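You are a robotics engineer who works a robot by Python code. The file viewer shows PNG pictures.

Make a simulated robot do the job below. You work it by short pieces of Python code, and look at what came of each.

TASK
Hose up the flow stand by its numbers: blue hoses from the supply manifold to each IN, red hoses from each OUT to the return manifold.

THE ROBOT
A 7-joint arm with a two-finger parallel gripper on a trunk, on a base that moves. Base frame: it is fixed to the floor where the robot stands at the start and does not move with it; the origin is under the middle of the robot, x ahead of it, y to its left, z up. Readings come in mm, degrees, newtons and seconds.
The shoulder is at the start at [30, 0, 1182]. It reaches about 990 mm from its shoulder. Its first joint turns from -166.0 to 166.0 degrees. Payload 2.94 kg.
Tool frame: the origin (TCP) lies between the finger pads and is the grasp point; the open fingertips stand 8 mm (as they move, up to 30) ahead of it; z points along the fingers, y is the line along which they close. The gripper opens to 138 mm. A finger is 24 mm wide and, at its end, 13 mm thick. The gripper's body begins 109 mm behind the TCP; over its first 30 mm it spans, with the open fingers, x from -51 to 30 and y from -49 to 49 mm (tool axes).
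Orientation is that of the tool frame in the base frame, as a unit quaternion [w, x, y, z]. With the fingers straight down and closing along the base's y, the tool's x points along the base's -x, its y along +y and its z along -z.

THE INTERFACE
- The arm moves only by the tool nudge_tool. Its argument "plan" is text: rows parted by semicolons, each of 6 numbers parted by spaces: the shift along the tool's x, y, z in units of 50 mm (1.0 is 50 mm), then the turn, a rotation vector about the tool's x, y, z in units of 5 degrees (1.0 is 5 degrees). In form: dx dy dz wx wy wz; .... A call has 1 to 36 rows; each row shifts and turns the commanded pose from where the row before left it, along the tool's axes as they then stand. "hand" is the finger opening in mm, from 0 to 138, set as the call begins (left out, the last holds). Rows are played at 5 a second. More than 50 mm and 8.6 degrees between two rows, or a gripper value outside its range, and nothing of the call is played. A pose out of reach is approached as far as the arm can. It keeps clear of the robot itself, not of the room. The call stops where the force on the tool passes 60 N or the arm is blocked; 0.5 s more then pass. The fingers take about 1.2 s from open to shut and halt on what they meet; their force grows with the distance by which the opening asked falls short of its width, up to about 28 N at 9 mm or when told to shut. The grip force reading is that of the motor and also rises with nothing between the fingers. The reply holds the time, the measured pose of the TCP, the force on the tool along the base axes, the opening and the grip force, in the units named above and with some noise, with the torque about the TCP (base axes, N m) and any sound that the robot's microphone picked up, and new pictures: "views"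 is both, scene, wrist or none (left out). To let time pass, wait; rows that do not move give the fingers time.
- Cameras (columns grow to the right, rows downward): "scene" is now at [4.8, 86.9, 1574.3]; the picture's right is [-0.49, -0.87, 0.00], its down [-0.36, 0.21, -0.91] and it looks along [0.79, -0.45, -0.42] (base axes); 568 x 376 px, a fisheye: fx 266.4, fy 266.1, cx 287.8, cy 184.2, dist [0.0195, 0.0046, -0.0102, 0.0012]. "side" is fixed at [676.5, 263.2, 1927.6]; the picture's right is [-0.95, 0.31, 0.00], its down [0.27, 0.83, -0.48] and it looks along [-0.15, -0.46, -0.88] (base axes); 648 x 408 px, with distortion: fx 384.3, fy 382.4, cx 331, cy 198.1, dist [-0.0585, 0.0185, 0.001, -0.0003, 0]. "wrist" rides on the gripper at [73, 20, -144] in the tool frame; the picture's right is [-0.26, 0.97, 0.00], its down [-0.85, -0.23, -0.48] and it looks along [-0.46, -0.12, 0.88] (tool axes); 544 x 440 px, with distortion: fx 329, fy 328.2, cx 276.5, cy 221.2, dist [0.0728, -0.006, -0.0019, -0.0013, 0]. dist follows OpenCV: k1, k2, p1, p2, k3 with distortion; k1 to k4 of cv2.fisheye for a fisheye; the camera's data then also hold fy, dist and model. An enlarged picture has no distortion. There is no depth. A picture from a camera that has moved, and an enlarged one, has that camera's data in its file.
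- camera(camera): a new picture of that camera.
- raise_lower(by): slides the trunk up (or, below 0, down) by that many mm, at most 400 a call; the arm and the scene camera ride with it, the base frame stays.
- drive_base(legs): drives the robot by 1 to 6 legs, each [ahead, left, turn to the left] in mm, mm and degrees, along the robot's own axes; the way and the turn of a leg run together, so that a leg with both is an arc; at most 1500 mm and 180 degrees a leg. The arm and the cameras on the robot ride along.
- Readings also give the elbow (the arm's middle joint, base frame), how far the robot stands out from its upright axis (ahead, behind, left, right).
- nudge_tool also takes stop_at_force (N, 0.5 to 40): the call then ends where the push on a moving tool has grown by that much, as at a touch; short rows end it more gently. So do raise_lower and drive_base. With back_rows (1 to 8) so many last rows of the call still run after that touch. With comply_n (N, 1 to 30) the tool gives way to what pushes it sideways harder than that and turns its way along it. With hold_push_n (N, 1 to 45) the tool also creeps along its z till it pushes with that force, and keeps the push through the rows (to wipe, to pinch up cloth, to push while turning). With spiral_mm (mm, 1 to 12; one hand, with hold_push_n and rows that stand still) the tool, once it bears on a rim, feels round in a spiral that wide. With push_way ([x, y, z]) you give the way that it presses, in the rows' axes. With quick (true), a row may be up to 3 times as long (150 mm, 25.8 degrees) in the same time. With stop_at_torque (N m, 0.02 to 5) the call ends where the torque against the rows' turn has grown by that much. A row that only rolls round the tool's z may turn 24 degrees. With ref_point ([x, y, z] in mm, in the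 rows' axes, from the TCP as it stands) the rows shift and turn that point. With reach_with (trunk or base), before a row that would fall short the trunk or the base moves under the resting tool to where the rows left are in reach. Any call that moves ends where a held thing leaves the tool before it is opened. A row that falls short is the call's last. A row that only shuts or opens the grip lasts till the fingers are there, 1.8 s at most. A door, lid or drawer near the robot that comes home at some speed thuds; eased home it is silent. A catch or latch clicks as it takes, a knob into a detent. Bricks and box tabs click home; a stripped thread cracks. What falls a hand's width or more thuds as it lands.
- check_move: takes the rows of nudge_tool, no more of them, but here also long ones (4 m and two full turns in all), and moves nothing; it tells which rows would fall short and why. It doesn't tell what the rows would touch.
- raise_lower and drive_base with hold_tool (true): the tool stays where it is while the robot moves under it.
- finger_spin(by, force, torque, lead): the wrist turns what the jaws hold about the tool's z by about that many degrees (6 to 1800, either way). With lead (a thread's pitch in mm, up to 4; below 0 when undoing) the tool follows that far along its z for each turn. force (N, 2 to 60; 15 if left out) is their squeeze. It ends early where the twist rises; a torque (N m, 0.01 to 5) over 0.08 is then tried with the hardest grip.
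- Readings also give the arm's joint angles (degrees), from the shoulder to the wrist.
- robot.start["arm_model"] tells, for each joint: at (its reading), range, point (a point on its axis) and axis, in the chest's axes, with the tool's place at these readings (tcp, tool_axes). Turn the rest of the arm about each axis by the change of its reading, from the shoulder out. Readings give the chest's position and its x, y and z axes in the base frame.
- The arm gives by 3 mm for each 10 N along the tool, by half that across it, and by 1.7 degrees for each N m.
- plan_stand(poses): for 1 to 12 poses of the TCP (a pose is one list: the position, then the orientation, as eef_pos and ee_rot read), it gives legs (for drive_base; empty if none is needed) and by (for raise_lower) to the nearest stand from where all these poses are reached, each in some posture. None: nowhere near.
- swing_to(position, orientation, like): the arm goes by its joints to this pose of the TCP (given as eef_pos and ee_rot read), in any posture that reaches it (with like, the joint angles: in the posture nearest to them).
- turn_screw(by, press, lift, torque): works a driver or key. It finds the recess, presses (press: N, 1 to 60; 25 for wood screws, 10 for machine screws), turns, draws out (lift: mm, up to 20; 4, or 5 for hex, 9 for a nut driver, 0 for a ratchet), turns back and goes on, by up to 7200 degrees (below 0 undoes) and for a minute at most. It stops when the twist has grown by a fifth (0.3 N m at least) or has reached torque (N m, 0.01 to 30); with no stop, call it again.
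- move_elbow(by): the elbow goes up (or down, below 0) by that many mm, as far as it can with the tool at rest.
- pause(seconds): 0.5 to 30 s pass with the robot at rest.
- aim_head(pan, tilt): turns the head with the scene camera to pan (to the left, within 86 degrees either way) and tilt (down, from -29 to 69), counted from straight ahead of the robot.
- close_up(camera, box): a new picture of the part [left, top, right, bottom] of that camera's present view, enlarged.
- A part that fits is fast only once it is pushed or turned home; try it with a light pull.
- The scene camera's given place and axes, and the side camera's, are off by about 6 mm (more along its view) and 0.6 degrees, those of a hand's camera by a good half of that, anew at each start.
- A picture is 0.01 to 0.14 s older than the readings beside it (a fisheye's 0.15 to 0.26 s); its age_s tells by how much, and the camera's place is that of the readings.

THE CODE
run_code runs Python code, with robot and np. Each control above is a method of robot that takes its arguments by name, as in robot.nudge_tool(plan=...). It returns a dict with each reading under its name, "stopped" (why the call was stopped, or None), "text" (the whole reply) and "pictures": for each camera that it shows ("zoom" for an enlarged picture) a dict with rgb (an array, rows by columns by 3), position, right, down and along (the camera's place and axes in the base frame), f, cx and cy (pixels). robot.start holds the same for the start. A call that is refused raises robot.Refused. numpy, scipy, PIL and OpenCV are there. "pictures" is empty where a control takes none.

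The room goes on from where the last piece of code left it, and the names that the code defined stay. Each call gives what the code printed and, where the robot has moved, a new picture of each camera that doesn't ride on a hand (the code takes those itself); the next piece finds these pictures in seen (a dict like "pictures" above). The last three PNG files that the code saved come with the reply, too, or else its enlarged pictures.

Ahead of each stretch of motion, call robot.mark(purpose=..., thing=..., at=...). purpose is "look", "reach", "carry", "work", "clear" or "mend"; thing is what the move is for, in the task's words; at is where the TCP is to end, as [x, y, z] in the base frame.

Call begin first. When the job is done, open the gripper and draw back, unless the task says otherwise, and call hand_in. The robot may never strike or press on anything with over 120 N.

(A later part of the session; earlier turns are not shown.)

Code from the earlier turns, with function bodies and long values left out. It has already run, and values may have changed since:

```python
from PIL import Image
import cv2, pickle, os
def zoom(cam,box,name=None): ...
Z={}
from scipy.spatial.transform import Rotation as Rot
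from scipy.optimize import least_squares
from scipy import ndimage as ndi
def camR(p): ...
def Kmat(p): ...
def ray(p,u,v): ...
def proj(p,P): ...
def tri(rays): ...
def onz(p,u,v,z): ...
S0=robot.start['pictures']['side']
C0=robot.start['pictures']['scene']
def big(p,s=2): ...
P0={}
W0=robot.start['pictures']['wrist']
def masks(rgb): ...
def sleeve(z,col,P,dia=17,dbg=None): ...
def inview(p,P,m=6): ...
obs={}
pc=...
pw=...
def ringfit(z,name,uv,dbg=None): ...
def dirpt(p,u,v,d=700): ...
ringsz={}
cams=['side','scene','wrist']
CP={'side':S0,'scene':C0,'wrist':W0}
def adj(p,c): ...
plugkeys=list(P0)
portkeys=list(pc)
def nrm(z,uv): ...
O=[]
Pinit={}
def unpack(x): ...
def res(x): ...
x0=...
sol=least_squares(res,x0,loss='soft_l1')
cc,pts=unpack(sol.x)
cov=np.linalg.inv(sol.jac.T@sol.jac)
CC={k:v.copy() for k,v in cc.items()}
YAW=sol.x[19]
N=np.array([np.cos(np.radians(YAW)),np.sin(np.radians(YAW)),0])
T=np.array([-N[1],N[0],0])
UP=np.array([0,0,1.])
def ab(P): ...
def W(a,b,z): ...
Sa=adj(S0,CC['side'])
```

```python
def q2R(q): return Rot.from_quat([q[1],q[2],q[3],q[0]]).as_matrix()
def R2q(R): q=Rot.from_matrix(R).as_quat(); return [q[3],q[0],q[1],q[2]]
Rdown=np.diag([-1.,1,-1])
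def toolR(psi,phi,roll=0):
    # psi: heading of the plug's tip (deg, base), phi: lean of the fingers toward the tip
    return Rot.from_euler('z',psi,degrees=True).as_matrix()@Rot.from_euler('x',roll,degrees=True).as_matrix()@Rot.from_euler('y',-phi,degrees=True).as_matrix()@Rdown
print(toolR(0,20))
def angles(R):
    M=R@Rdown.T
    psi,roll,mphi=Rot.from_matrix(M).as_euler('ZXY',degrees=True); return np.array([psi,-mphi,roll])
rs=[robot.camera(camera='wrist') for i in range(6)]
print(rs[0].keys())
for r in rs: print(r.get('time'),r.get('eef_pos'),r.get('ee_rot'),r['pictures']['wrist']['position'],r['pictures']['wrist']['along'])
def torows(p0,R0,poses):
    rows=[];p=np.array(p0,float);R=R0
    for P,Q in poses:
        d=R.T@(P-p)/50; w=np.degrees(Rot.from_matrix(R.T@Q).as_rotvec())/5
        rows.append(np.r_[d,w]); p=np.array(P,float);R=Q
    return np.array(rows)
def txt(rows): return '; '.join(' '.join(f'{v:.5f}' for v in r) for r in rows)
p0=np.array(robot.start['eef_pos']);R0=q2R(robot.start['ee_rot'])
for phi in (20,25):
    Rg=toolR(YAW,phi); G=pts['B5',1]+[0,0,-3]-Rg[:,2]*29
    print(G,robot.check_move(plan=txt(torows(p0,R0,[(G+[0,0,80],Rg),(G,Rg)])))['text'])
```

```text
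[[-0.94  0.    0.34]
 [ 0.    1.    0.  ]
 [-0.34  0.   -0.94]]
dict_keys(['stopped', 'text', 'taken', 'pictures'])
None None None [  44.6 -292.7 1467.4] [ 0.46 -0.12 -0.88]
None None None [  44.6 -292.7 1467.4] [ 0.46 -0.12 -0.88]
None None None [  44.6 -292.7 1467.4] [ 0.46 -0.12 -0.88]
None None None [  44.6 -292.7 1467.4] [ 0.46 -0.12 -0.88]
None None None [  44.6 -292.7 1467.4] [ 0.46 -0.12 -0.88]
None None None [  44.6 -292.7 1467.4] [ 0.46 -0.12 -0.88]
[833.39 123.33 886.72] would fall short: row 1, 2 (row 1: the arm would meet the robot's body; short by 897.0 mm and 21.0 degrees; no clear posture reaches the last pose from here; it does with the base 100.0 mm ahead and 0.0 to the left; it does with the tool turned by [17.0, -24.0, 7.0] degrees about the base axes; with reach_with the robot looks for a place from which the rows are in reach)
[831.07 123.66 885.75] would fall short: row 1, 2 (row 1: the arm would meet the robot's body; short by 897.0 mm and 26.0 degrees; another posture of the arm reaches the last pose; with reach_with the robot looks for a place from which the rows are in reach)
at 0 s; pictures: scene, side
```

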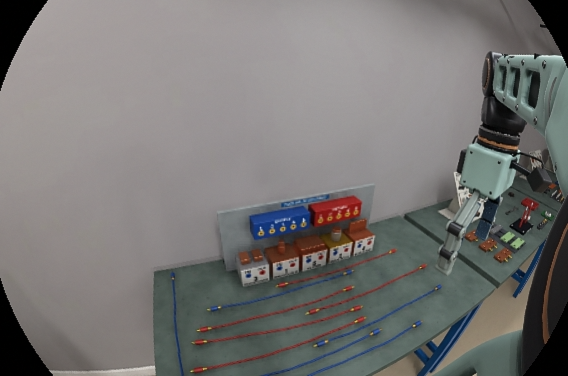

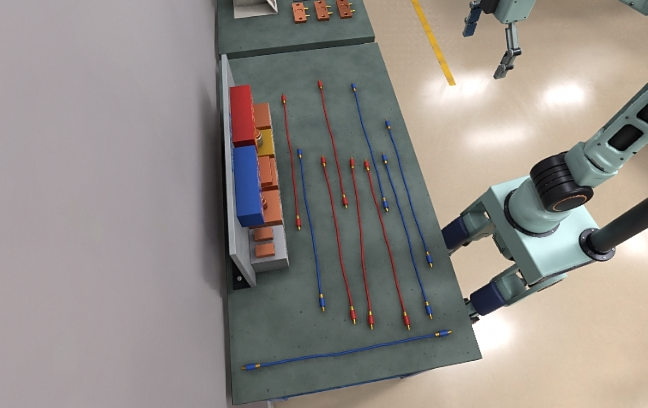

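```python
AM=robot.start['arm_model']
JA=np.array(AM['at']);JR=np.array(AM['range']);JP=np.array(AM['point']);JX=np.array(AM['axis']);JX/=np.linalg.norm(JX,axis=1)[:,None]
def fk(q,chest=np.array([-0.3,0.6,1182.4]),CR=np.eye(3),allp=False):
    R=np.eye(3);t=np.zeros(3);ps=[]
    for i in range(7):
        ps.append(R@JP[i]+t)
        Ri=Rot.from_rotvec(JX[i]*np.radians(q[i]-JA[i])).as_matrix()
        t=R@(JP[i]-Ri@JP[i])+t; R=R@Ri
    p=CR@(R@np.array(AM['tcp'])+t)+chest; Q=CR@R@np.array(AM['tool_axes']).T
    if allp: return p,Q,[CR@x+chest for x in ps]
    return p,Q
def ik(P,Q,q0,chest=np.array([-0.3,0.6,1182.4]),CR=np.eye(3),w=0.02):
    def f(q):
        p,R=fk(q,chest,CR); return np.r_[p-P,np.degrees(Rot.from_matrix(R.T@Q).as_rotvec())*5,(q-q0)*w]
    s=least_squares(f,np.clip(q0,JR[:,0]+.01,JR[:,1]-.01),bounds=(JR[:,0],JR[:,1])); return s.x,np.linalg.norm(s.fun[:6])
print(np.linalg.norm(JP[3]-JP[1]),np.linalg.norm(JP[5]-JP[3]),np.linalg.norm(JP[5]-JP[1]))
for q4 in (2,10,20,30,40):
    q=JA.copy();q[3]=q4;_,_,ps=fk(q,allp=True);print(q4,np.linalg.norm(ps[5]-ps[1]))
for phi in (20,25,30):
    Rg=toolR(YAW,phi); G=pts['B5',1]+[0,0,-3]-Rg[:,2]*29
    print(phi,np.linalg.norm(G-Rg[:,2]*272-[30,0,1182]),ik(G,Rg,np.array([0,60,-20,40,0,60,0.])))
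for d in ([50,0,0],[0,-50,0],[0,50,0],[0,0,-50],[0,0,50],[150,0,-50],[300,0,-100],[300,100,-150]):
    print(d,robot.check_move(plan=txt(torows(p0,R0,[(p0+d,R0)])))['text'])
```

```text
361.5967643660546 351.6170217722686 525.5379244164973
2 711.0015549033204
10 713.1850497982124
20 711.0296333202874
30 703.4639267121079
40 690.54554480366
20 725.2580253582809 (array([-12.09,  88.04, -13.92,  11.07,   7.48,  61.  ,  19.44]), np.float64(9.216484585615948))
25 703.0083928603093 (array([-15.18,  79.65, -14.66,  30.25,   6.48,  47.21,  19.98]), np.float64(0.006113975487608511))
30 682.1352484167305 (array([-18.42,  74.03, -16.97,  44.87,   6.81,  34.2 ,  20.89]), np.float64(0.006821249889497285))
[50, 0, 0] every row is in reach
[0, -50, 0] every row is in reach
[0, 50, 0] would fall short: row 1 (row 1: the arm would meet the robot's body; short by 49.0 mm and 0.0 degrees; another posture of the arm reaches the last pose; with reach_with the robot looks for a place from which the rows are in reach)
[0, 0, -50] would fall short: row 1 (row 1: the arm would meet the robot's body; short by 32.0 mm and 0.0 degrees; another posture of the arm reaches the last pose; with reach_with the robot looks for a place from which the rows are in reach)
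[0, 0, 50] every row is in reach
[150, 0, -50] every row is in reach
[300, 0, -100] every row is in reach
[300, 100, -150] every row is in reach
at 0 s; pictures: scene, side
```

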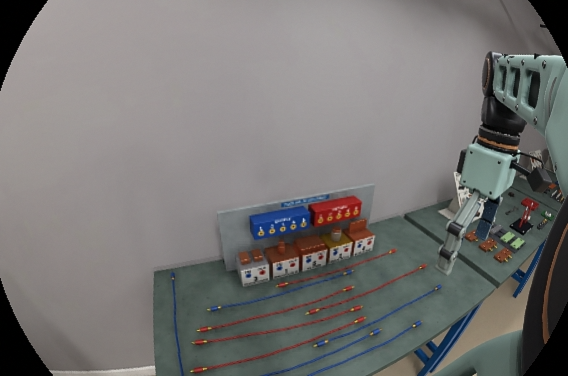

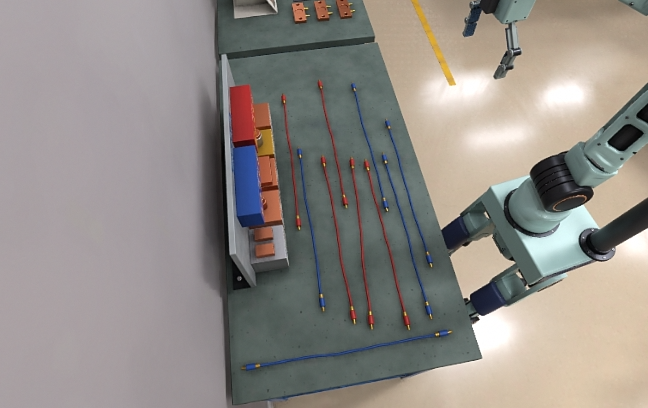

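```python
from scipy.interpolate import BSpline
def pose6(P,R,near=None):
    a=angles(R)
    if near is not None: a[0]=(a[0]-near+180)%360-180+near
    return np.r_[P,a]
def curve(wps,n=600):
    wps=np.array(wps,float); m=len(wps); k=min(2,m-1)
    t=np.r_[[0]*k,np.linspace(0,1,m-k+1),[1]*k]
    return BSpline(t,wps,k)(np.linspace(0,1,n))
def timed(wps,vmax=44,wmax=7.8,acc=0.3,vend=0.0):
    # quadratic B-spline on control points [x,y,z,psi,phi,roll]; eased rows
    c=curve(wps); d=np.diff(c,axis=0)
    Rs=Rot.from_euler('ZXY',np.c_[c[:,3],c[:,5],-c[:,4]],degrees=True)
    da=np.degrees((Rs[:-1].inv()*Rs[1:]).magnitude())
    ds=np.maximum(np.maximum(np.linalg.norm(d[:,:3],axis=1)/vmax,da/wmax),1e-9)
    s=np.r_[0,np.cumsum(ds)];L=s[-1]
    v=np.minimum(1,np.minimum(np.sqrt(2*acc*s+1e-6),np.sqrt(2*acc*(L-s)+vend**2+1e-6)))
    tt=np.r_[0,np.cumsum(ds/((v[1:]+v[:-1])/2))]
    n=max(1,int(np.ceil(tt[-1]))); ti=np.linspace(0,tt[-1],n+1)[1:]
    out=np.array([np.interp(ti,tt,c[:,j]) for j in range(6)]).T
    return out
def toposes(c): return [(x[:3],toolR(*x[3:])) for x in c]
ST={'r':robot.start,'psi':0.}
LOG=[]
def upd(r):
    ST['r']=r; R=q2R(r['ee_rot']); ST['psi']=pose6(r['eef_pos'],R,ST['psi'])[3]; LOG.append({k:v for k,v in r.items() if k!='pictures'})
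def cur():
    r=ST['r']; return pose6(np.array(r['eef_pos']),q2R(r['ee_rot']),ST['psi'])
def show(r):
    c=cur()
    print('t',r['time'],'abz',ab(c[:3]),'ang',c[3:],'F(abz)',ab(r['contact_force']),'Tq',r['torque'],'open',r['opening'],'grip',r['grip_force'],'stopped',r['stopped'])
    print('  q',r['joint angles'],'elbow',r['elbow'],'chest',r['chest position'],[ (k,r[k]) for k in r if 'sound' in k or 'heard' in k])
def check(c,start=None):
    s=cur() if start is None else start
    return robot.check_move(plan=txt(torows(s[:3],toolR(*s[3:]),toposes(c))))['text']
PHI=27
Rg=toolR(YAW,PHI); G=pts['B5',1]+[0,0,-3]-Rg[:,2]*29
H=G-Rg[:,2]*65
c0=cur(); 
wps=[c0,np.r_[400,-290,1270,-3,8,0],np.r_[H-Rg[:,2]*130+[-40,-20,0],YAW,PHI,0],np.r_[H,YAW,PHI,0]]
c=timed(wps); print(len(c)); print(c[::3]); print(check(np.vstack([c,np.r_[G,YAW,PHI,0]])))
```

```text
25
[[ 122.56 -311.48 1323.27   -0.07    0.18    0.  ]
 [ 213.31 -298.37 1303.42   -1.05    2.9     0.  ]
 [ 332.91 -260.86 1269.16   -2.45    7.05    0.  ]
 [ 439.48 -199.42 1227.45   -3.82   11.51    0.  ]
 [ 527.69 -116.57 1180.14   -5.1    16.08    0.  ]
 [ 601.57  -22.98 1128.04   -6.25   20.48    0.  ]
 [ 679.62   59.68 1064.95   -7.23   24.25    0.  ]
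 [ 762.99  117.06  985.43   -7.86   26.68    0.  ]
 [ 800.94  127.86  943.22   -7.94   27.      0.  ]]
every row is in reach
at 0 s; pictures: scene, side
```

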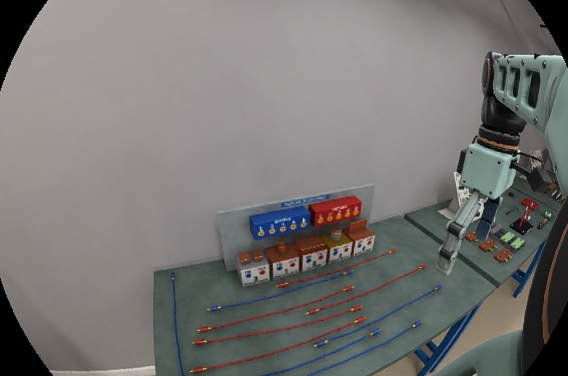

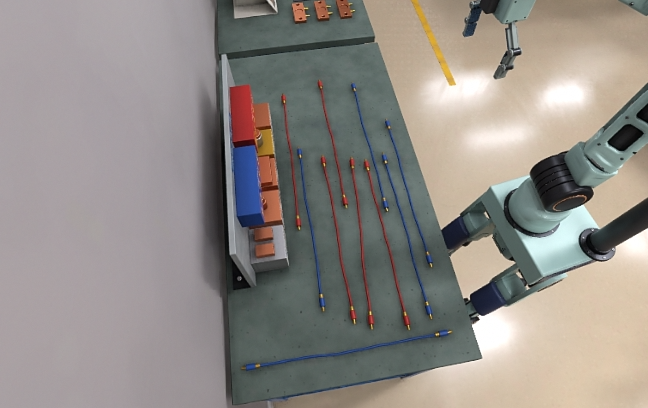

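```python
def run(c,hand=None,views='none',quiet=False,**kw):
    s=cur(); rows=torows(s[:3],toolR(*s[3:]),toposes(c))
    if hand is not None: kw['hand']=hand
    r=robot.nudge_tool(plan=txt(rows),views=views,**kw); upd(r); ST['cmd']=np.array(c[-1])
    if not quiet: show(r); print('  err',cur()-c[-1])
    return r
robot.mark(purpose='reach',thing='blue hose for IN 3, first plug',at=[float(x) for x in G])
r=run(c,hand=34,views='wrist')
print(r['text'])
Image.fromarray(big(r['pictures']['wrist'])).save('a.png')
```

```text
t 5.5 abz [775.04 236.58 943.5 ] ang [-8.04 26.8  -0.09] F(abz) [-0.58 -0.18  0.  ] Tq [0.01, -0.02, -0.01] open 33.9 grip 0.0 stopped None
  q [-22.5, 65.3, -22.8, 53.2, 15.0, 39.0, 15.5] elbow [348.5, 116.6, 1305.2] chest [-0.4, 0.6, 1182.7] []
  err [-0.64 -0.66  0.28 -0.1  -0.2  -0.09]
time: 5.5
eef_pos: [800.3, 127.2, 943.5]
ee_rot: [0.231, 0.068, 0.97, -0.017]
contact_force: [-0.6, -0.1, 0.0]
torque: [0.01, -0.02, -0.01]
opening: 33.9
grip_force: 0.0
joint angles: [-22.5, 65.3, -22.8, 53.2, 15.0, 39.0, 15.5]
elbow: [348.5, 116.6, 1305.2]
joints allow a turn about the tool's z of: [170.0, -220.0]
trunk travel left (down, up): [-402.0, 52.0]
robot x, y, heading: [-3.9, -0.6, -0.1]
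stands out: [829.0, 283.0, 283.0, 283.0]
chest position: [-0.4, 0.6, 1182.7]
chest axes: [[1.0, 0.0, 0.0001], [0.0, 1.0, 0.0], [-0.0001, 0.0, 1.0]]
head pan, tilt: [-29.6, 24.7]
at 6 s; pictures: scene, side, a.png
```

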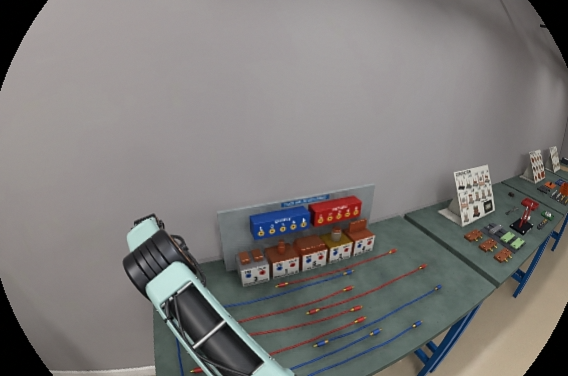

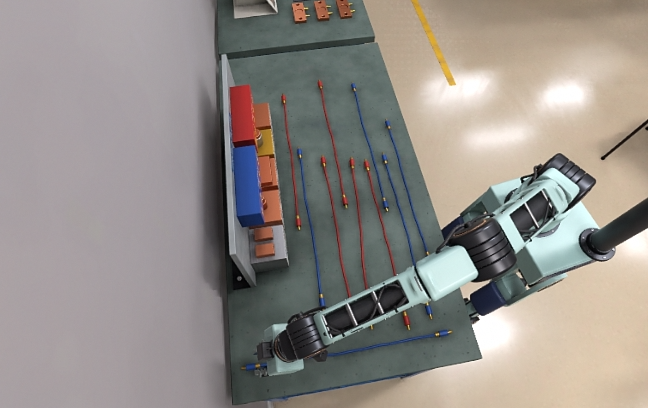

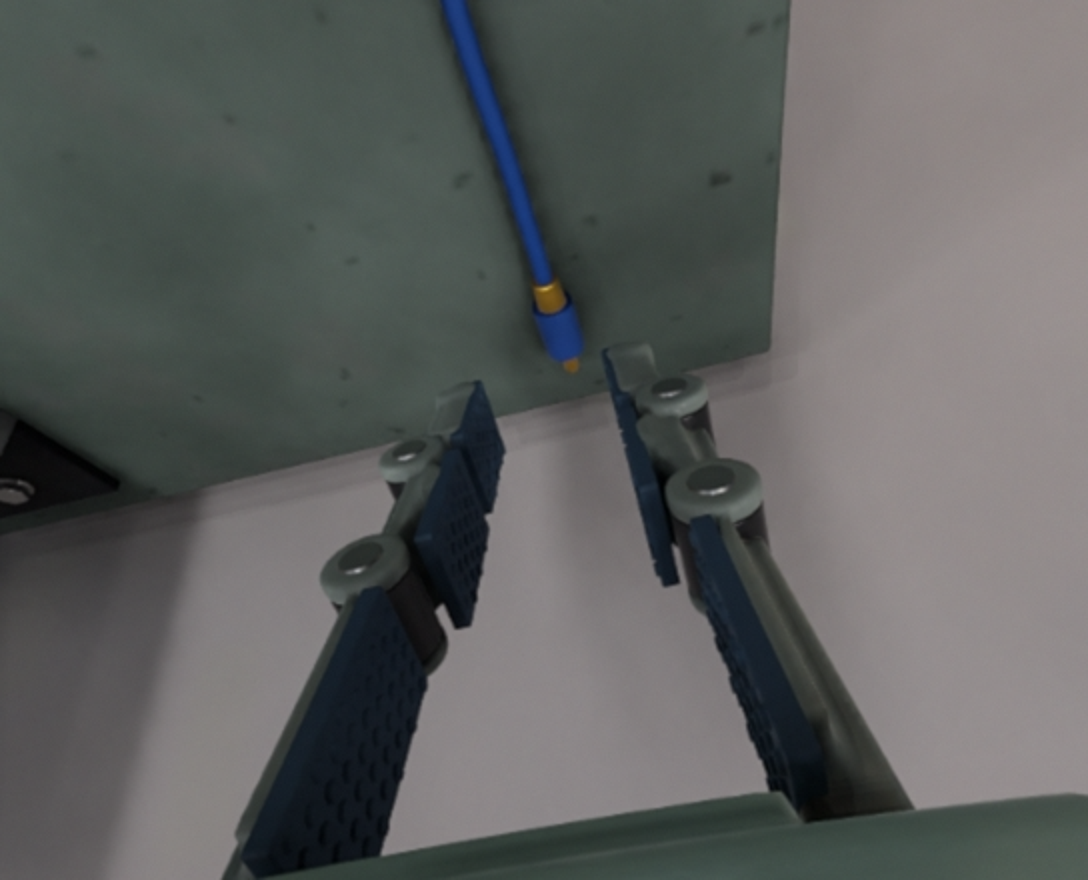

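```python
W1=r['pictures']['wrist']; r1=r
Z['f1']=zoom('wrist',[190,125,370,270],'a.png')
Z['f2']=zoom('wrist',[235,125,330,200],'b.png')
Z['f3']=zoom('side',[235,325,335,390],'c.png')
for k in ['f1','f2','f3']: z=Z[k]; print(k,z['f'],z['cx'],z['cy'],z['rgb'].shape,z['position'])
def intool(p,r):
    R=q2R(r['ee_rot']);P=np.array(r['eef_pos'])
    return R.T@(p['position']-P), camR(p)@R
print(intool(W1,r1)); print(intool(W0,robot.start))
np.set_printoptions(precision=4); print(intool(W1,r1)[1],intool(W0,robot.start)[1],W1['right'],W1['position']); np.set_printoptions(precision=2)
```

```text
f1 1000.3 261.2 291.9 (442, 544, 3) [ 674.4  165.2 1038.6]
f2 1886.6 237.6 556.0 (442, 544, 3) [ 674.4  165.2 1038.6]
f3 2334.5 607.6 -779.0 (411, 648, 3) [ 676.5  263.2 1927.6]
(array([  73.13,   19.87, -143.51]), array([[-0.26,  0.97,  0.  ],
       [-0.85, -0.23, -0.48],
       [-0.46, -0.13,  0.88]]))
(array([  71.6,   19.3, -142.9]), array([[-0.26,  0.97, -0.  ],
       [-0.85, -0.23, -0.48],
       [-0.46, -0.12,  0.88]]))
[[-0.2621  0.9651  0.001 ]
 [-0.8487 -0.23   -0.4763]
 [-0.4594 -0.1257  0.8793]] [[-0.2606  0.9654 -0.001 ]
 [-0.8484 -0.2295 -0.477 ]
 [-0.4607 -0.1235  0.8789]] [0.3671 0.923  0.1157] [ 674.4  165.2 1038.6]
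at 6 s; pictures: a.png, b.png, c.png
```

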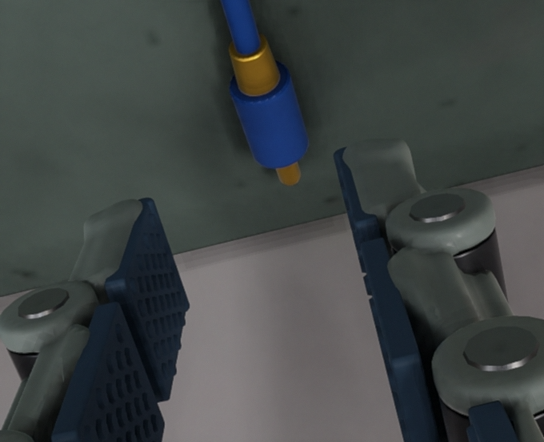

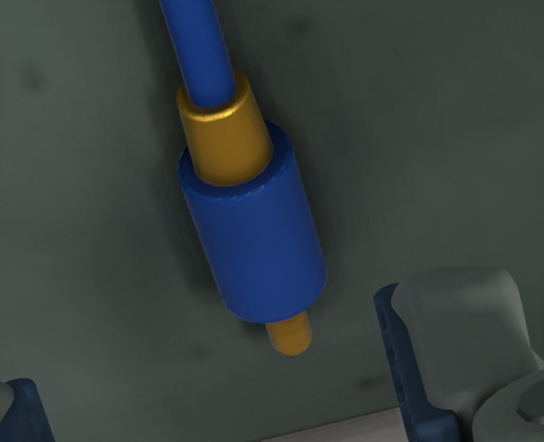

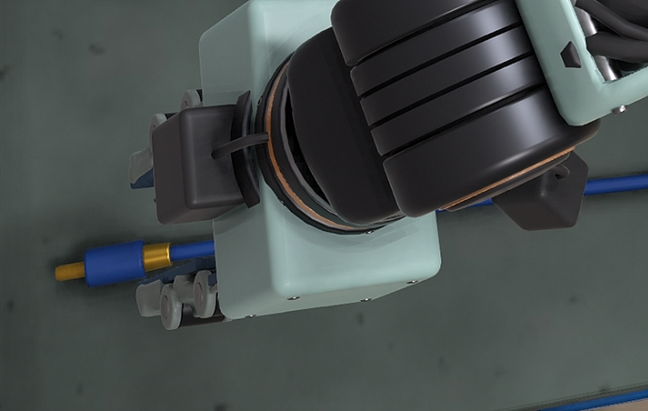

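```python
def rayT(z,r,u,v):
    o,Rc=intool(z,r); n=np.array([(u-z['cx'])/z['f'],(v-z['cy'])/z['f'],1]); d=Rc.T@n; return np.array([73,20,-144.]),d
def hitT(z,r,u,v,ax,val):
    o,d=rayT(z,r,u,v); return o+d*(val-o[ax])/d[ax]
for nm,uv in [('L near tip',(151,198)),('L far tip',(189,305)),('L far base',(168,400)),('L near base',(124,285))]:
    print(nm,hitT(Z['f1'],r1,*uv,1,-17),hitT(Z['f1'],r1,*uv,0,12 if 'near' in nm else -12))
for nm,uv in [('R near tip',(334,151)),('R tip outer',(405,140)),('R base',(360,240))]:
    print(nm,hitT(Z['f1'],r1,*uv,0,12))
print('knuckles',hitT(Z['f1'],r1,43,303,0,16),hitT(Z['f1'],r1,436,207,0,16),hitT(Z['f1'],r1,499,350,0,16))
Z['f4']=zoom('wrist',[205,170,275,260],'a.png')
Z['f5']=zoom('wrist',[285,160,365,230],'b.png')
Z['f6']=zoom('side',[238,340,288,385],'c.png')
for k in ['f4','f5','f6']: z=Z[k]; print(k,z['f'],z['cx'],z['cy'],z['rgb'].shape,z['position'])
```

```text
L near tip [ 11.31 -17.    18.45] [ 12.   -16.58  16.62]
L far tip [-11.24 -17.    18.84] [-12.   -17.34  20.31]
L far base [ -8.04 -17.   -16.64] [-12.   -18.81 -10.42]
L near base [ 12.75 -17.   -16.7 ] [ 12.   -17.46 -15.1 ]
R near tip [12.   16.08 16.85]
R tip outer [12.   27.95 13.68]
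R base [ 12.    17.45 -19.01]
knuckles [ 16.   -26.91 -23.01] [ 16.    28.22 -22.95] [ 16.    29.02 -58.96]
f4 1613.5 450.1 250.9 (442, 544, 3) [ 674.4  165.2 1038.6]
f5 2076.1 -32.8 385.6 (442, 544, 3) [ 674.4  165.2 1038.6]
f6 3362.5 926.3 -1256.8 (411, 648, 3) [ 676.5  263.2 1927.6]
at 6 s; pictures: a.png, b.png, c.png
```

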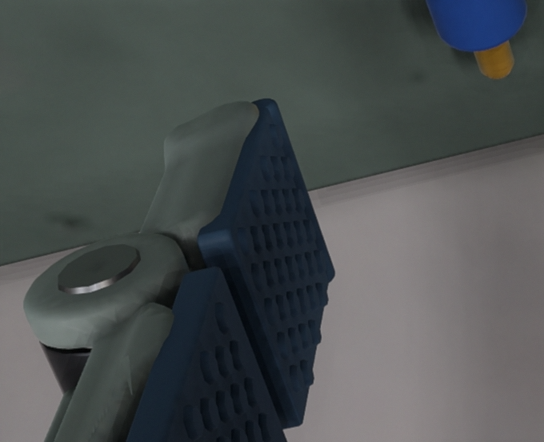

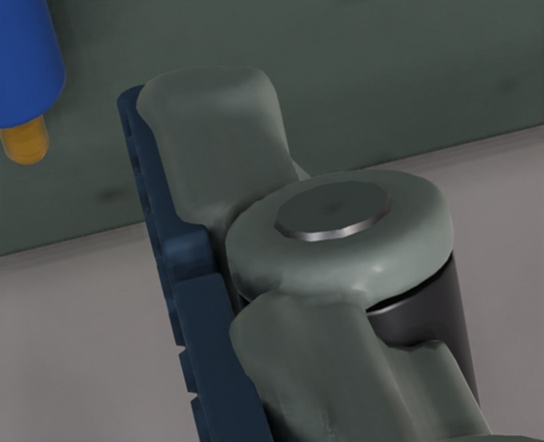

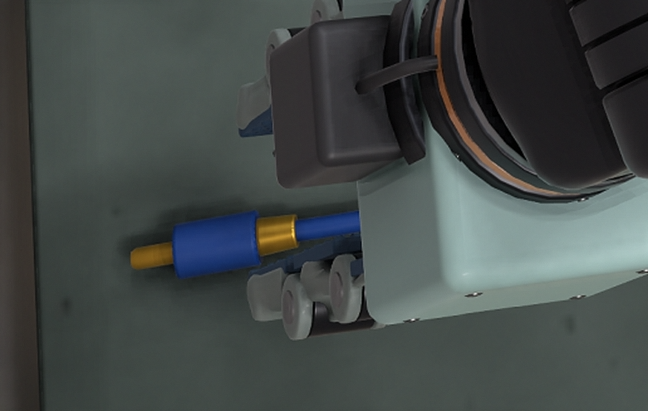

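```python
def rayT2(p,r,u,v):
    o,d=ray(p,u,v); R=q2R(r['ee_rot']); return np.array([73,20,-144.]),R.T@d
for nm,uv,y,x in [('L near',(279/2,461/2),-69,12),('L far',(319/2,533/2),-69,-12),('R near',(825/2,326/2),69,12),('R far',(829/2,410/2),69,-12),('L far base',(266/2,613/2),-69,-12),('R near base',(900/2,380/2),69,12)]:
    o,d=rayT2(W0,robot.start,*uv); print(nm,o+d*(y-o[1])/d[1],o+d*(x-o[0])/d[0])
# side camera + wrist camera on the tip of the +y finger
Rr=q2R(r1['ee_rot']);Pr=np.array(r1['eef_pos'])
f6=adj(Z['f6'],CC['side'])
d=Z['f6']['rgb'].copy(); d=cv2.resize(d,None,fx=2,fy=2,interpolation=cv2.INTER_CUBIC)
for zt,colr in [(18,(255,0,0)),(30,(255,255,0))]:
    for s in (1,-1):
        c4=np.array([[12,17*s,zt],[-12,17*s,zt],[-12,30*s,zt],[12,30*s,zt]])@Rr.T+Pr
        cv2.polylines(d,[np.int32(proj(f6,c4)*2)],True,colr,1)
Image.fromarray(d).save('a.png')
s=sleeve(Z['f2'],'B',pts['B5',1]); print(s[0])
print(tri([ray(adj(Z['side','B5',1],CC['side']),*obs['side','B5',1]),ray(Z['f2'],*s[0])]),pts['B5',1])
```

```text
L near [  9.17 -69.     2.34] [ 12.   -65.05  -4.16]
L far [-14.33 -69.     2.52] [-12.   -66.62  -1.39]
R near [ 6.89 69.    7.77] [12.   65.21 -3.97]
R far [-16.73  69.     9.31] [-12.    66.41   1.22]
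L far base [-11.61 -69.   -30.83] [-12.   -69.42 -30.3 ]
R near base [  9.34  69.   -30.39] [ 12.    66.95 -35.14]
[259.51 239.68]
(array([841.83, 123.02, 868.46]), [np.float64(0.07575082342222185), np.float64(0.0757508234222101)]) [843.21 121.96 862.47]
at 6 s; pictures: a.png
```

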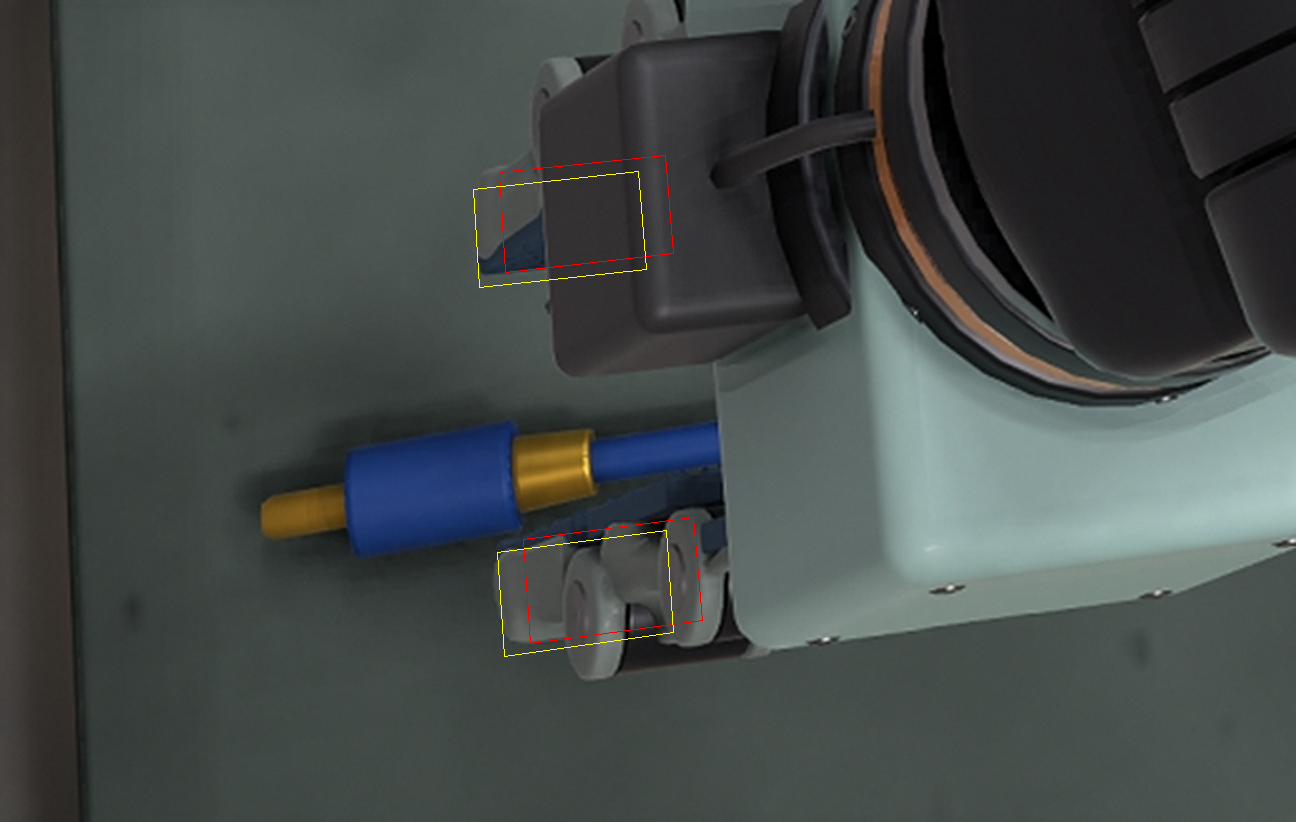

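```python
DIM=dict(L=28.,r=9.,Ln=15.,rn=3.2,Lf=13.,rf1=5.8,rf2=4.8)
def dirv(yaw,pit): y,p=np.radians([yaw,pit]); return np.array([np.cos(y)*np.cos(p),np.sin(y)*np.cos(p),np.sin(p)])
def pinh(z):
    R=camR(z);o=np.array(z['position'],float);f=z['f'];c=np.array([z['cx'],z['cy']])
    def pr(P):
        v=(P-o)@R.T; return v[...,:2]/v[...,2:]*f+c
    return pr,o
def sil(z,C,u,D):
    # silhouette samples: 3D points, outward 3D normals, part id (0 sleeve,1 nipple,2 ferrule)
    pr,o=z['_pr']
    w=o-C; s_cam=w@u; wp=w-s_cam*u; dp=np.linalg.norm(wp); e1=wp/dp; e2=np.cross(u,e1)
    P=[];Nn=[];I=[];L=D['L']
    def side(s0,s1,r0,r1,n,i):
        for t in np.linspace(0,1,n):
            s=s0+(s1-s0)*t;r=r0+(r1-r0)*t;ca=r/dp;sa=np.sqrt(1-ca*ca)
            for sg in (1,-1):
                nv=e1*ca+e2*sa*sg; P.append(C+u*s+nv*r);Nn.append(nv);I.append(i)
    side(-L/2+2,L/2-2,D['r'],D['r'],12,0)
    side(L/2+3,L/2+D['Ln']-4,D['rn'],D['rn'],7,1)
    side(-L/2-2,-L/2-D['Lf']+2,D['rf1']+(D['rf2']-D['rf1'])*2/D['Lf'],D['rf2']+(D['rf1']-D['rf2'])*2/D['Lf'],6,2)
    for sg in (1,-1):
        vis=(s_cam*sg>L/2)  # end face visible -> far rim is the outline
        for a in np.radians(np.r_[np.linspace(-72,-35,5),np.linspace(35,72,5)] if vis else np.linspace(-70,70,13)):
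            nv=(-e1 if vis else e1)*np.cos(a)+e2*np.sin(a)
            P.append(C+u*sg*(L/2-0.15)+nv*(D['r']-0.15));Nn.append(nv*0.5+u*sg);I.append(0)
    # rounded tip
    ct=C+u*(L/2+D['Ln']-D['rn']); v=ct-o; v/=np.linalg.norm(v); g1=u-(u@v)*v; g1/=np.linalg.norm(g1); g2=np.cross(v,g1)
    for a in np.radians(np.linspace(-70,70,9)):
        nv=g1*np.cos(a)+g2*np.sin(a); P.append(ct+nv*D['rn']);Nn.append(nv);I.append(1)
    return np.array(P),np.array(Nn),np.array(I)
def hidden(z,C,u,D,P,I):
    o=z['_pr'][1]; t=np.linspace(0.6,45,90)
    v=o-P; v/=np.linalg.norm(v,axis=1)[:,None]
    X=P[:,None]+v[:,None]*t[None,:,None]-C; s=X@u; rr=np.linalg.norm(X-s[...,None]*u,axis=2);L=D['L']
    ins=((abs(s)<L/2+.6)&(rr<D['r']+.4)).any(1); inn=((s>L/2)&(s<L/2+D['Ln'])&(rr<D['rn']+.6)).any(1); inf=((s<-L/2)&(s>-L/2-45)&(rr<np.where(s>-L/2-D['Lf'],D['rf1'],3.5)+.6)).any(1)
    return np.where(I==0,inn|inf,ins)
def feats(z,col):
    f=cv2.GaussianBlur(z['rgb'].astype(np.float32),(0,0),1.2); r,g,b=f[...,0],f[...,1],f[...,2]; s=r+g+b+25
    sl=(r-1.5*g+0.5*b)/s if col=='R' else (b-g)/s*1.5
    br=((r+g)/2-b)/s*2
    return sl,br
def fitplug(zs,col,C,yaw,pit=0.,D=None,fixz=None,fixpit=False,free=(),rng=(3,2,1.2,0.8,0.8),extra=None,dbg=None):
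    D=dict(DIM if D is None else D); zs=[dict(z) for z in zs]
    for z in zs: z['_pr']=pinh(z); z['_f']=feats(z,col)
    x=np.r_[C,yaw,pit,[D[k] for k in free]]
    def un(x):
        DD=dict(D); DD.update(zip(free,x[5:])); return x[:3],dirv(x[3],x[4]),DD
    for rg in rng:
        C_,u,DD=un(x); tg=[]
        for z in zs:
            pr,o=z['_pr']; P,Nn,I=sil(z,C_,u,DD); hid=hidden(z,C_,u,DD,P,I)
            p=pr(P); n=pr(P+Nn*0.1)-p; n/=np.linalg.norm(n,axis=1)[:,None]
            px=z['f']/np.linalg.norm(C_-o); k=max(3,rg*px); ts=np.arange(-k-2,k+2.01,0.5)
            Q=p[:,None]+n[:,None]*ts[None,:,None]
            pf=[ndi.map_coordinates(F,[Q[...,1],Q[...,0]],order=1,mode='nearest') for F in z['_f']]
            prof=np.where((I==0)[:,None],pf[0],pf[1]); g=prof[:,:-8]-prof[:,8:]; j=g.argmax(1); st=g.max(1)
            w=np.clip(g-0.7*st[:,None],0,None)*(abs(np.arange(g.shape[1])[None]-j[:,None])<=6); off=(w*ts[4:-4]).sum(1)/(w.sum(1)+1e-9)
            H_,W_=z['rgb'].shape[:2]
            ok=(~hid)&(st>0.06)&(p[:,0]>2)&(p[:,1]>2)&(p[:,0]<W_-3)&(p[:,1]<H_-3)
            if 'occ' in z: ok&=~z['occ'](P)
            tg.append((ok,p+n*off[:,None],n,px))
        def f(x):
            C_,u,DD=un(x); out=[]
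            for z,(ok,q,n,px) in zip(zs,tg):
                P,_,_=sil(z,C_,u,DD)
                if len(P)!=len(ok): out.append(np.ones(ok.sum())*5); continue
                out.append((((z['_pr'][0](P)-q)*n).sum(1)/max(0.7,0.08*px))[ok])
            pri=[(x[:3]-C)/30,[(x[3]-yaw)/30,(x[4]-pit)/(0.01 if fixpit else 15)]]
            if fixz is not None: pri.append([(x[2]-fixz)/0.01])
            if extra is not None: pri.append(extra(C_,u))
            return np.concatenate(out+pri)
        s=least_squares(f,x,loss='soft_l1' if rg>1.5 else 'cauchy',x_scale=1.0); x=s.x
    C_,u,DD=un(x)
    if dbg is not None:
        for z,(ok,q,n,px) in zip(zs,tg):
            d=z['rgb'].copy(); P,_,_=sil(z,C_,u,DD)
            for a,b,o_ in zip(z['_pr'][0](P),q,ok):
                if o_: cv2.circle(d,tuple(np.int32(np.round(b))),1,(255,255,255),-1); cv2.circle(d,tuple(np.int32(np.round(a))),1,(0,255,0),-1)
            dbg.append(d)
    nn=sum(t[0].sum() for t in tg)
    return dict(C=C_,yaw=x[3],pit=x[4],u=u,D=DD,n=int(nn),rms=float(np.median(abs(s.fun[:nn]))) if nn else 99)
def sheet(ims,name,cols=3,h=None):
    h=h or max(i.shape[0] for i in ims); ims=[cv2.resize(i,(int(i.shape[1]*h/i.shape[0]),h),interpolation=cv2.INTER_AREA) for i in ims]
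    w=max(i.shape[1] for i in ims); ims=[np.pad(i,((0,0),(0,w-i.shape[1]),(0,0))) for i in ims]
    while len(ims)%cols and len(ims)>cols: ims.append(ims[0]*0)
    Image.fromarray(np.vstack([np.hstack(ims[i:i+cols]) for i in range(0,len(ims),cols)])).save(name)
dbg=[]
for key,yw in [(('B4',0),-98),(('R4',0),-98),(('B3',0),-98),(('R2',1),82)]:
    ft=fitplug([adj(Z[('wrist',)+key],CC['wrist'])],key[0][0],pts[key],yw,fixz=862.5,fixpit=True,free=('L','r','Ln','rn','rf1','rf2'),dbg=dbg)
    print(key,ft['C'],round(ft['yaw'],1),{k:round(float(v),2) for k,v in ft['D'].items()},ft['n'],ft['rms'])
sheet(dbg,'a.png',2)
```

```text
('B4', 0) [ 212.44 -518.44  862.5 ] -98.0 {'L': -936.51, 'r': -283.88, 'Ln': 21.5, 'rn': -5.13, 'Lf': 13.0, 'rf1': -28.17, 'rf2': -9.91} 0 99
('R4', 0) [ 388.46 -398.24  862.5 ] -98.0 {'L': -778.71, 'r': -177.65, 'Ln': 17.66, 'rn': -157.66, 'Lf': 13.0, 'rf1': -121.15, 'rf2': -227.31} 0 99
('B3', 0) [ 278.07 -383.83  862.5 ] -98.0 {'L': -892.35, 'r': -270.88, 'Ln': 20.03, 'rn': -3.65, 'Lf': 13.0, 'rf1': -30.48, 'rf2': -4.59} 0 99
('R2', 1) [ 457.6  -265.72  862.5 ] 82.0 {'L': -907.99, 'r': -243.97, 'Ln': 6.45, 'rn': -1.05, 'Lf': 13.0, 'rf1': -9.91, 'rf2': -29.99} 0 99
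at 6 s; pictures: a.png
```

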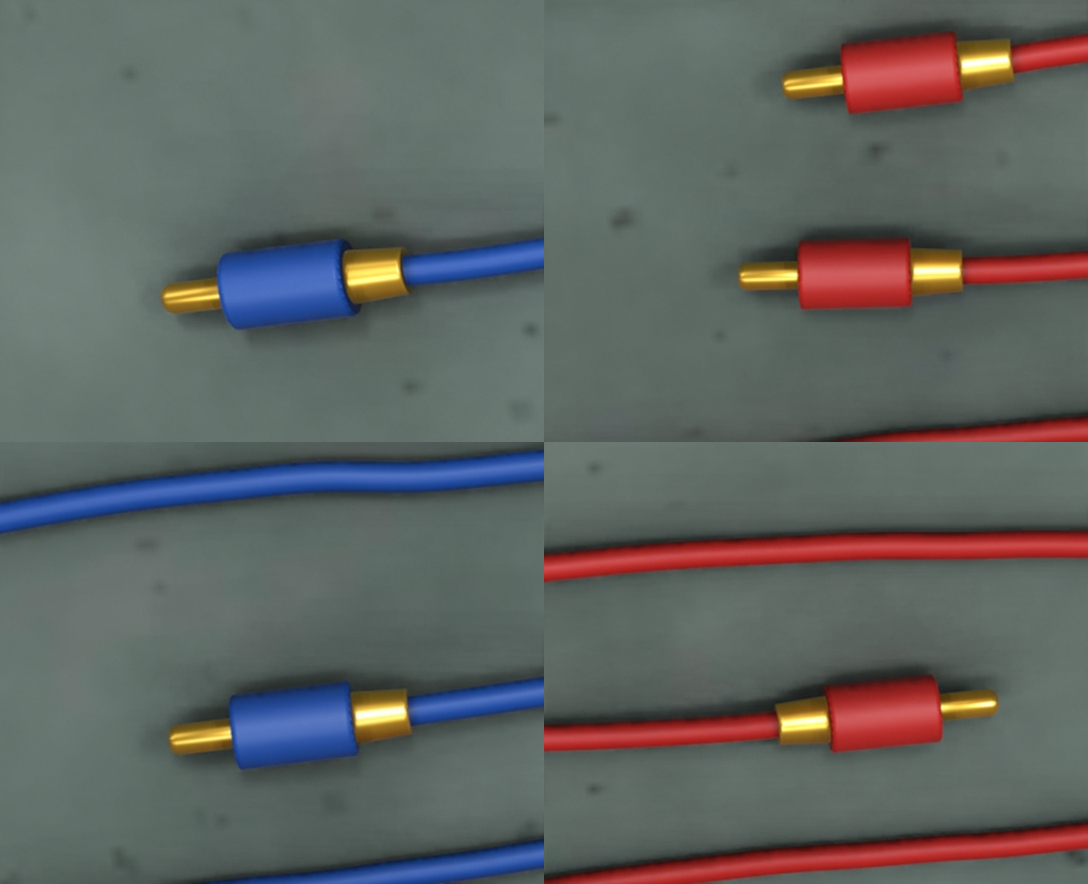

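```python
def sil(z,C,u,D,vis2=None):
    pr,o=z['_pr']
    w=o-C; s_cam=w@u; wp=w-s_cam*u; dp=np.linalg.norm(wp); e1=wp/dp; e2=np.cross(u,e1); L=D['L']
    P=[];Nn=[];I=[]
    def side(s0,s1,r0,r1,n,i):
        t=np.linspace(0,1,n)[:,None]; s=s0+(s1-s0)*t;r=r0+(r1-r0)*t;ca=np.clip(r/dp,-.99,.99);sa=np.sqrt(1-ca*ca)
        for sg in (1,-1):
            nv=e1*ca+e2*sa*sg; P.append(C+u*s+nv*r);Nn.append(nv);I.extend([i]*n)
    side(-L/2+2,L/2-2,D['r'],D['r'],12,0)
    side(L/2+3,L/2+D['Ln']-4,D['rn'],D['rn'],7,1)
    side(-L/2-2,-L/2-D['Lf']+2,D['rf1']+(D['rf2']-D['rf1'])*2/D['Lf'],D['rf2']+(D['rf1']-D['rf2'])*2/D['Lf'],6,2)
    if vis2 is None: vis2=[s_cam>L/2,-s_cam>L/2]
    for sg,vis in zip((1,-1),vis2):
        a=np.radians(np.r_[np.linspace(-68,-30,5),np.linspace(30,68,5)] if vis else np.linspace(-66,66,13))[:,None]
        nv=(-e1 if vis else e1)*np.cos(a)+e2*np.sin(a)
        P.append(C+u*sg*(L/2-0.15)+nv*(D['r']-0.15))
        # normal of the rim's outline, square to the line of sight
        tg=(e1 if vis else -e1)*np.sin(a)+e2*np.cos(a); nn=np.cross(tg,P[-1]-o); nn*=np.sign((nn*(u*sg)).sum(1))[:,None]; Nn.append(nn/np.linalg.norm(nn,axis=1)[:,None]); I.extend([0]*len(a))
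    ct=C+u*(L/2+D['Ln']-D['rn']); v=ct-o; v/=np.linalg.norm(v); g1=u-(u@v)*v; g1/=np.linalg.norm(g1); g2=np.cross(v,g1)
    a=np.radians(np.linspace(-70,70,9))[:,None]; nv=g1*np.cos(a)+g2*np.sin(a); P.append(ct+nv*D['rn']);Nn.append(nv);I.extend([1]*9)
    return np.vstack(P),np.vstack(Nn),np.array(I),vis2
def fitplug(zs,col,C,yaw,pit=0.,D=None,fixz=None,fixpit=False,free=(),rng=(3,2,1.2,0.8,0.8),extra=None,dbg=None,cs=30):
    D=dict(DIM if D is None else D); zs=[dict(z) for z in zs]; C=np.array(C,float)
    if fixz is not None: C[2]=fixz
    for z in zs: z['_pr']=pinh(z); z['_f']=feats(z,col)
    xb=np.r_[C,yaw,pit,[D[k] for k in free]]; x=np.zeros(len(xb))
    def un(x):
        x=x+xb; DD=dict(D); DD.update(zip(free,x[5:])); return x[:3],dirv(x[3],x[4]),DD
    for rg in rng:
        C_,u,DD=un(x); tg=[]
        for z in zs:
            pr,o=z['_pr']; P,Nn,I,v2=sil(z,C_,u,DD); z['_v']=v2; hid=hidden(z,C_,u,DD,P,I)
            p=pr(P); n=pr(P+Nn*0.1)-p; n/=np.linalg.norm(n,axis=1)[:,None]
            px=z['f']/np.linalg.norm(C_-o); k=max(3,rg*px); ts=np.arange(-k-2,k+2.01,0.5)
            Q=p[:,None]+n[:,None]*ts[None,:,None]
            pf=[ndi.map_coordinates(F,[Q[...,1],Q[...,0]],order=1,mode='nearest') for F in z['_f']]
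            prof=np.where((I==0)[:,None],pf[0],pf[1]); g=prof[:,:-8]-prof[:,8:]; j=g.argmax(1); st=g.max(1)
            w=np.clip(g-0.7*st[:,None],0,None)*(abs(np.arange(g.shape[1])[None]-j[:,None])<=6); off=(w*ts[4:-4]).sum(1)/(w.sum(1)+1e-9)
            H_,W_=z['rgb'].shape[:2]
            ok=(~hid)&(st>0.05)&(p[:,0]>2)&(p[:,1]>2)&(p[:,0]<W_-3)&(p[:,1]<H_-3)
            if 'occ' in z: ok&=~z['occ'](P)
            tg.append((ok,p+n*off[:,None],n,px))
        def f(x):
            C_,u,DD=un(x); out=[]
            for z,(ok,q,n,px) in zip(zs,tg):
                P=sil(z,C_,u,DD,z['_v'])[0]
                out.append((((z['_pr'][0](P)-q)*n).sum(1)/max(0.7,0.08*px))[ok])
            pri=[x[:3]/cs,[x[3]/30,x[4]/(0.01 if fixpit else 15)],x[5:]/3]
            if fixz is not None: pri.append([x[2]/0.01])
            if extra is not None: pri.append(extra(C_,u))
            return np.concatenate(out+pri)
        nn=int(sum(t[0].sum() for t in tg))
        def loss(zz):
            rho=np.empty((3,len(zz))); rho[0]=zz; rho[1]=1; rho[2]=0; t=1+zz[:nn]
            if rg>1.5: rho[0,:nn]=2*(t**.5-1); rho[1,:nn]=t**-.5; rho[2,:nn]=-.5*t**-1.5
            else: rho[0,:nn]=np.log(t); rho[1,:nn]=1/t; rho[2,:nn]=-1/t**2
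            return rho
        s=least_squares(f,x,loss=loss,diff_step=None,max_nfev=40); x=s.x
    C_,u,DD=un(x)
    if dbg is not None:
        for z,(ok,q,n,px) in zip(zs,tg):
            d=z['rgb'].copy(); P=sil(z,C_,u,DD,z['_v'])[0]
            for a,b,o_ in zip(z['_pr'][0](P),q,ok):
                if o_: cv2.circle(d,tuple(np.int32(np.round(b))),1,(255,255,255),-1); cv2.circle(d,tuple(np.int32(np.round(a))),1,(0,255,0),-1)
            dbg.append(d)
    return dict(C=C_,yaw=x[3]+yaw,pit=x[4]+pit,u=u,D=DD,n=nn,rms=round(float(np.median(abs(s.fun[:nn]))),2) if nn else 99)
dbg=[]
for key,yw in [(('B4',0),-98),(('R4',0),-98),(('B3',0),-98),(('R2',1),82)]:
    ft=fitplug([adj(Z[('wrist',)+key],CC['wrist'])],key[0][0],pts[key],yw,fixz=862.5,fixpit=True,free=('L','r','Ln','rn','rf1','rf2'),dbg=dbg)
    print(key,ft['C'],round(ft['yaw'],1),{k:round(float(v),2) for k,v in ft['D'].items()},ft['n'],ft['rms'])
sheet(dbg,'a.png',2)
```

```text
('B4', 0) [ 212.68 -517.51  862.5 ] -97.9 {'L': 23.63, 'r': 7.32, 'Ln': 13.43, 'rn': 2.84, 'Lf': 13.0, 'rf1': 5.0, 'rf2': 4.3} 76 0.15
('R4', 0) [ 388.54 -398.05  862.5 ] -103.2 {'L': 23.99, 'r': 7.3, 'Ln': 13.17, 'rn': 2.92, 'Lf': 13.0, 'rf1': 5.08, 'rf2': 4.15} 80 0.2
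('B3', 0) [ 278.19 -383.56  862.5 ] -97.5 {'L': 23.81, 'r': 7.33, 'Ln': 13.21, 'rn': 2.91, 'Lf': 13.0, 'rf1': 5.01, 'rf2': 4.27} 76 0.19
('R2', 1) [ 457.34 -266.33  862.5 ] 82.1 {'L': 23.7, 'r': 7.25, 'Ln': 13.26, 'rn': 2.87, 'Lf': 13.0, 'rf1': 5.05, 'rf2': 4.26} 76 0.28
at 6 s; pictures: a.png
```

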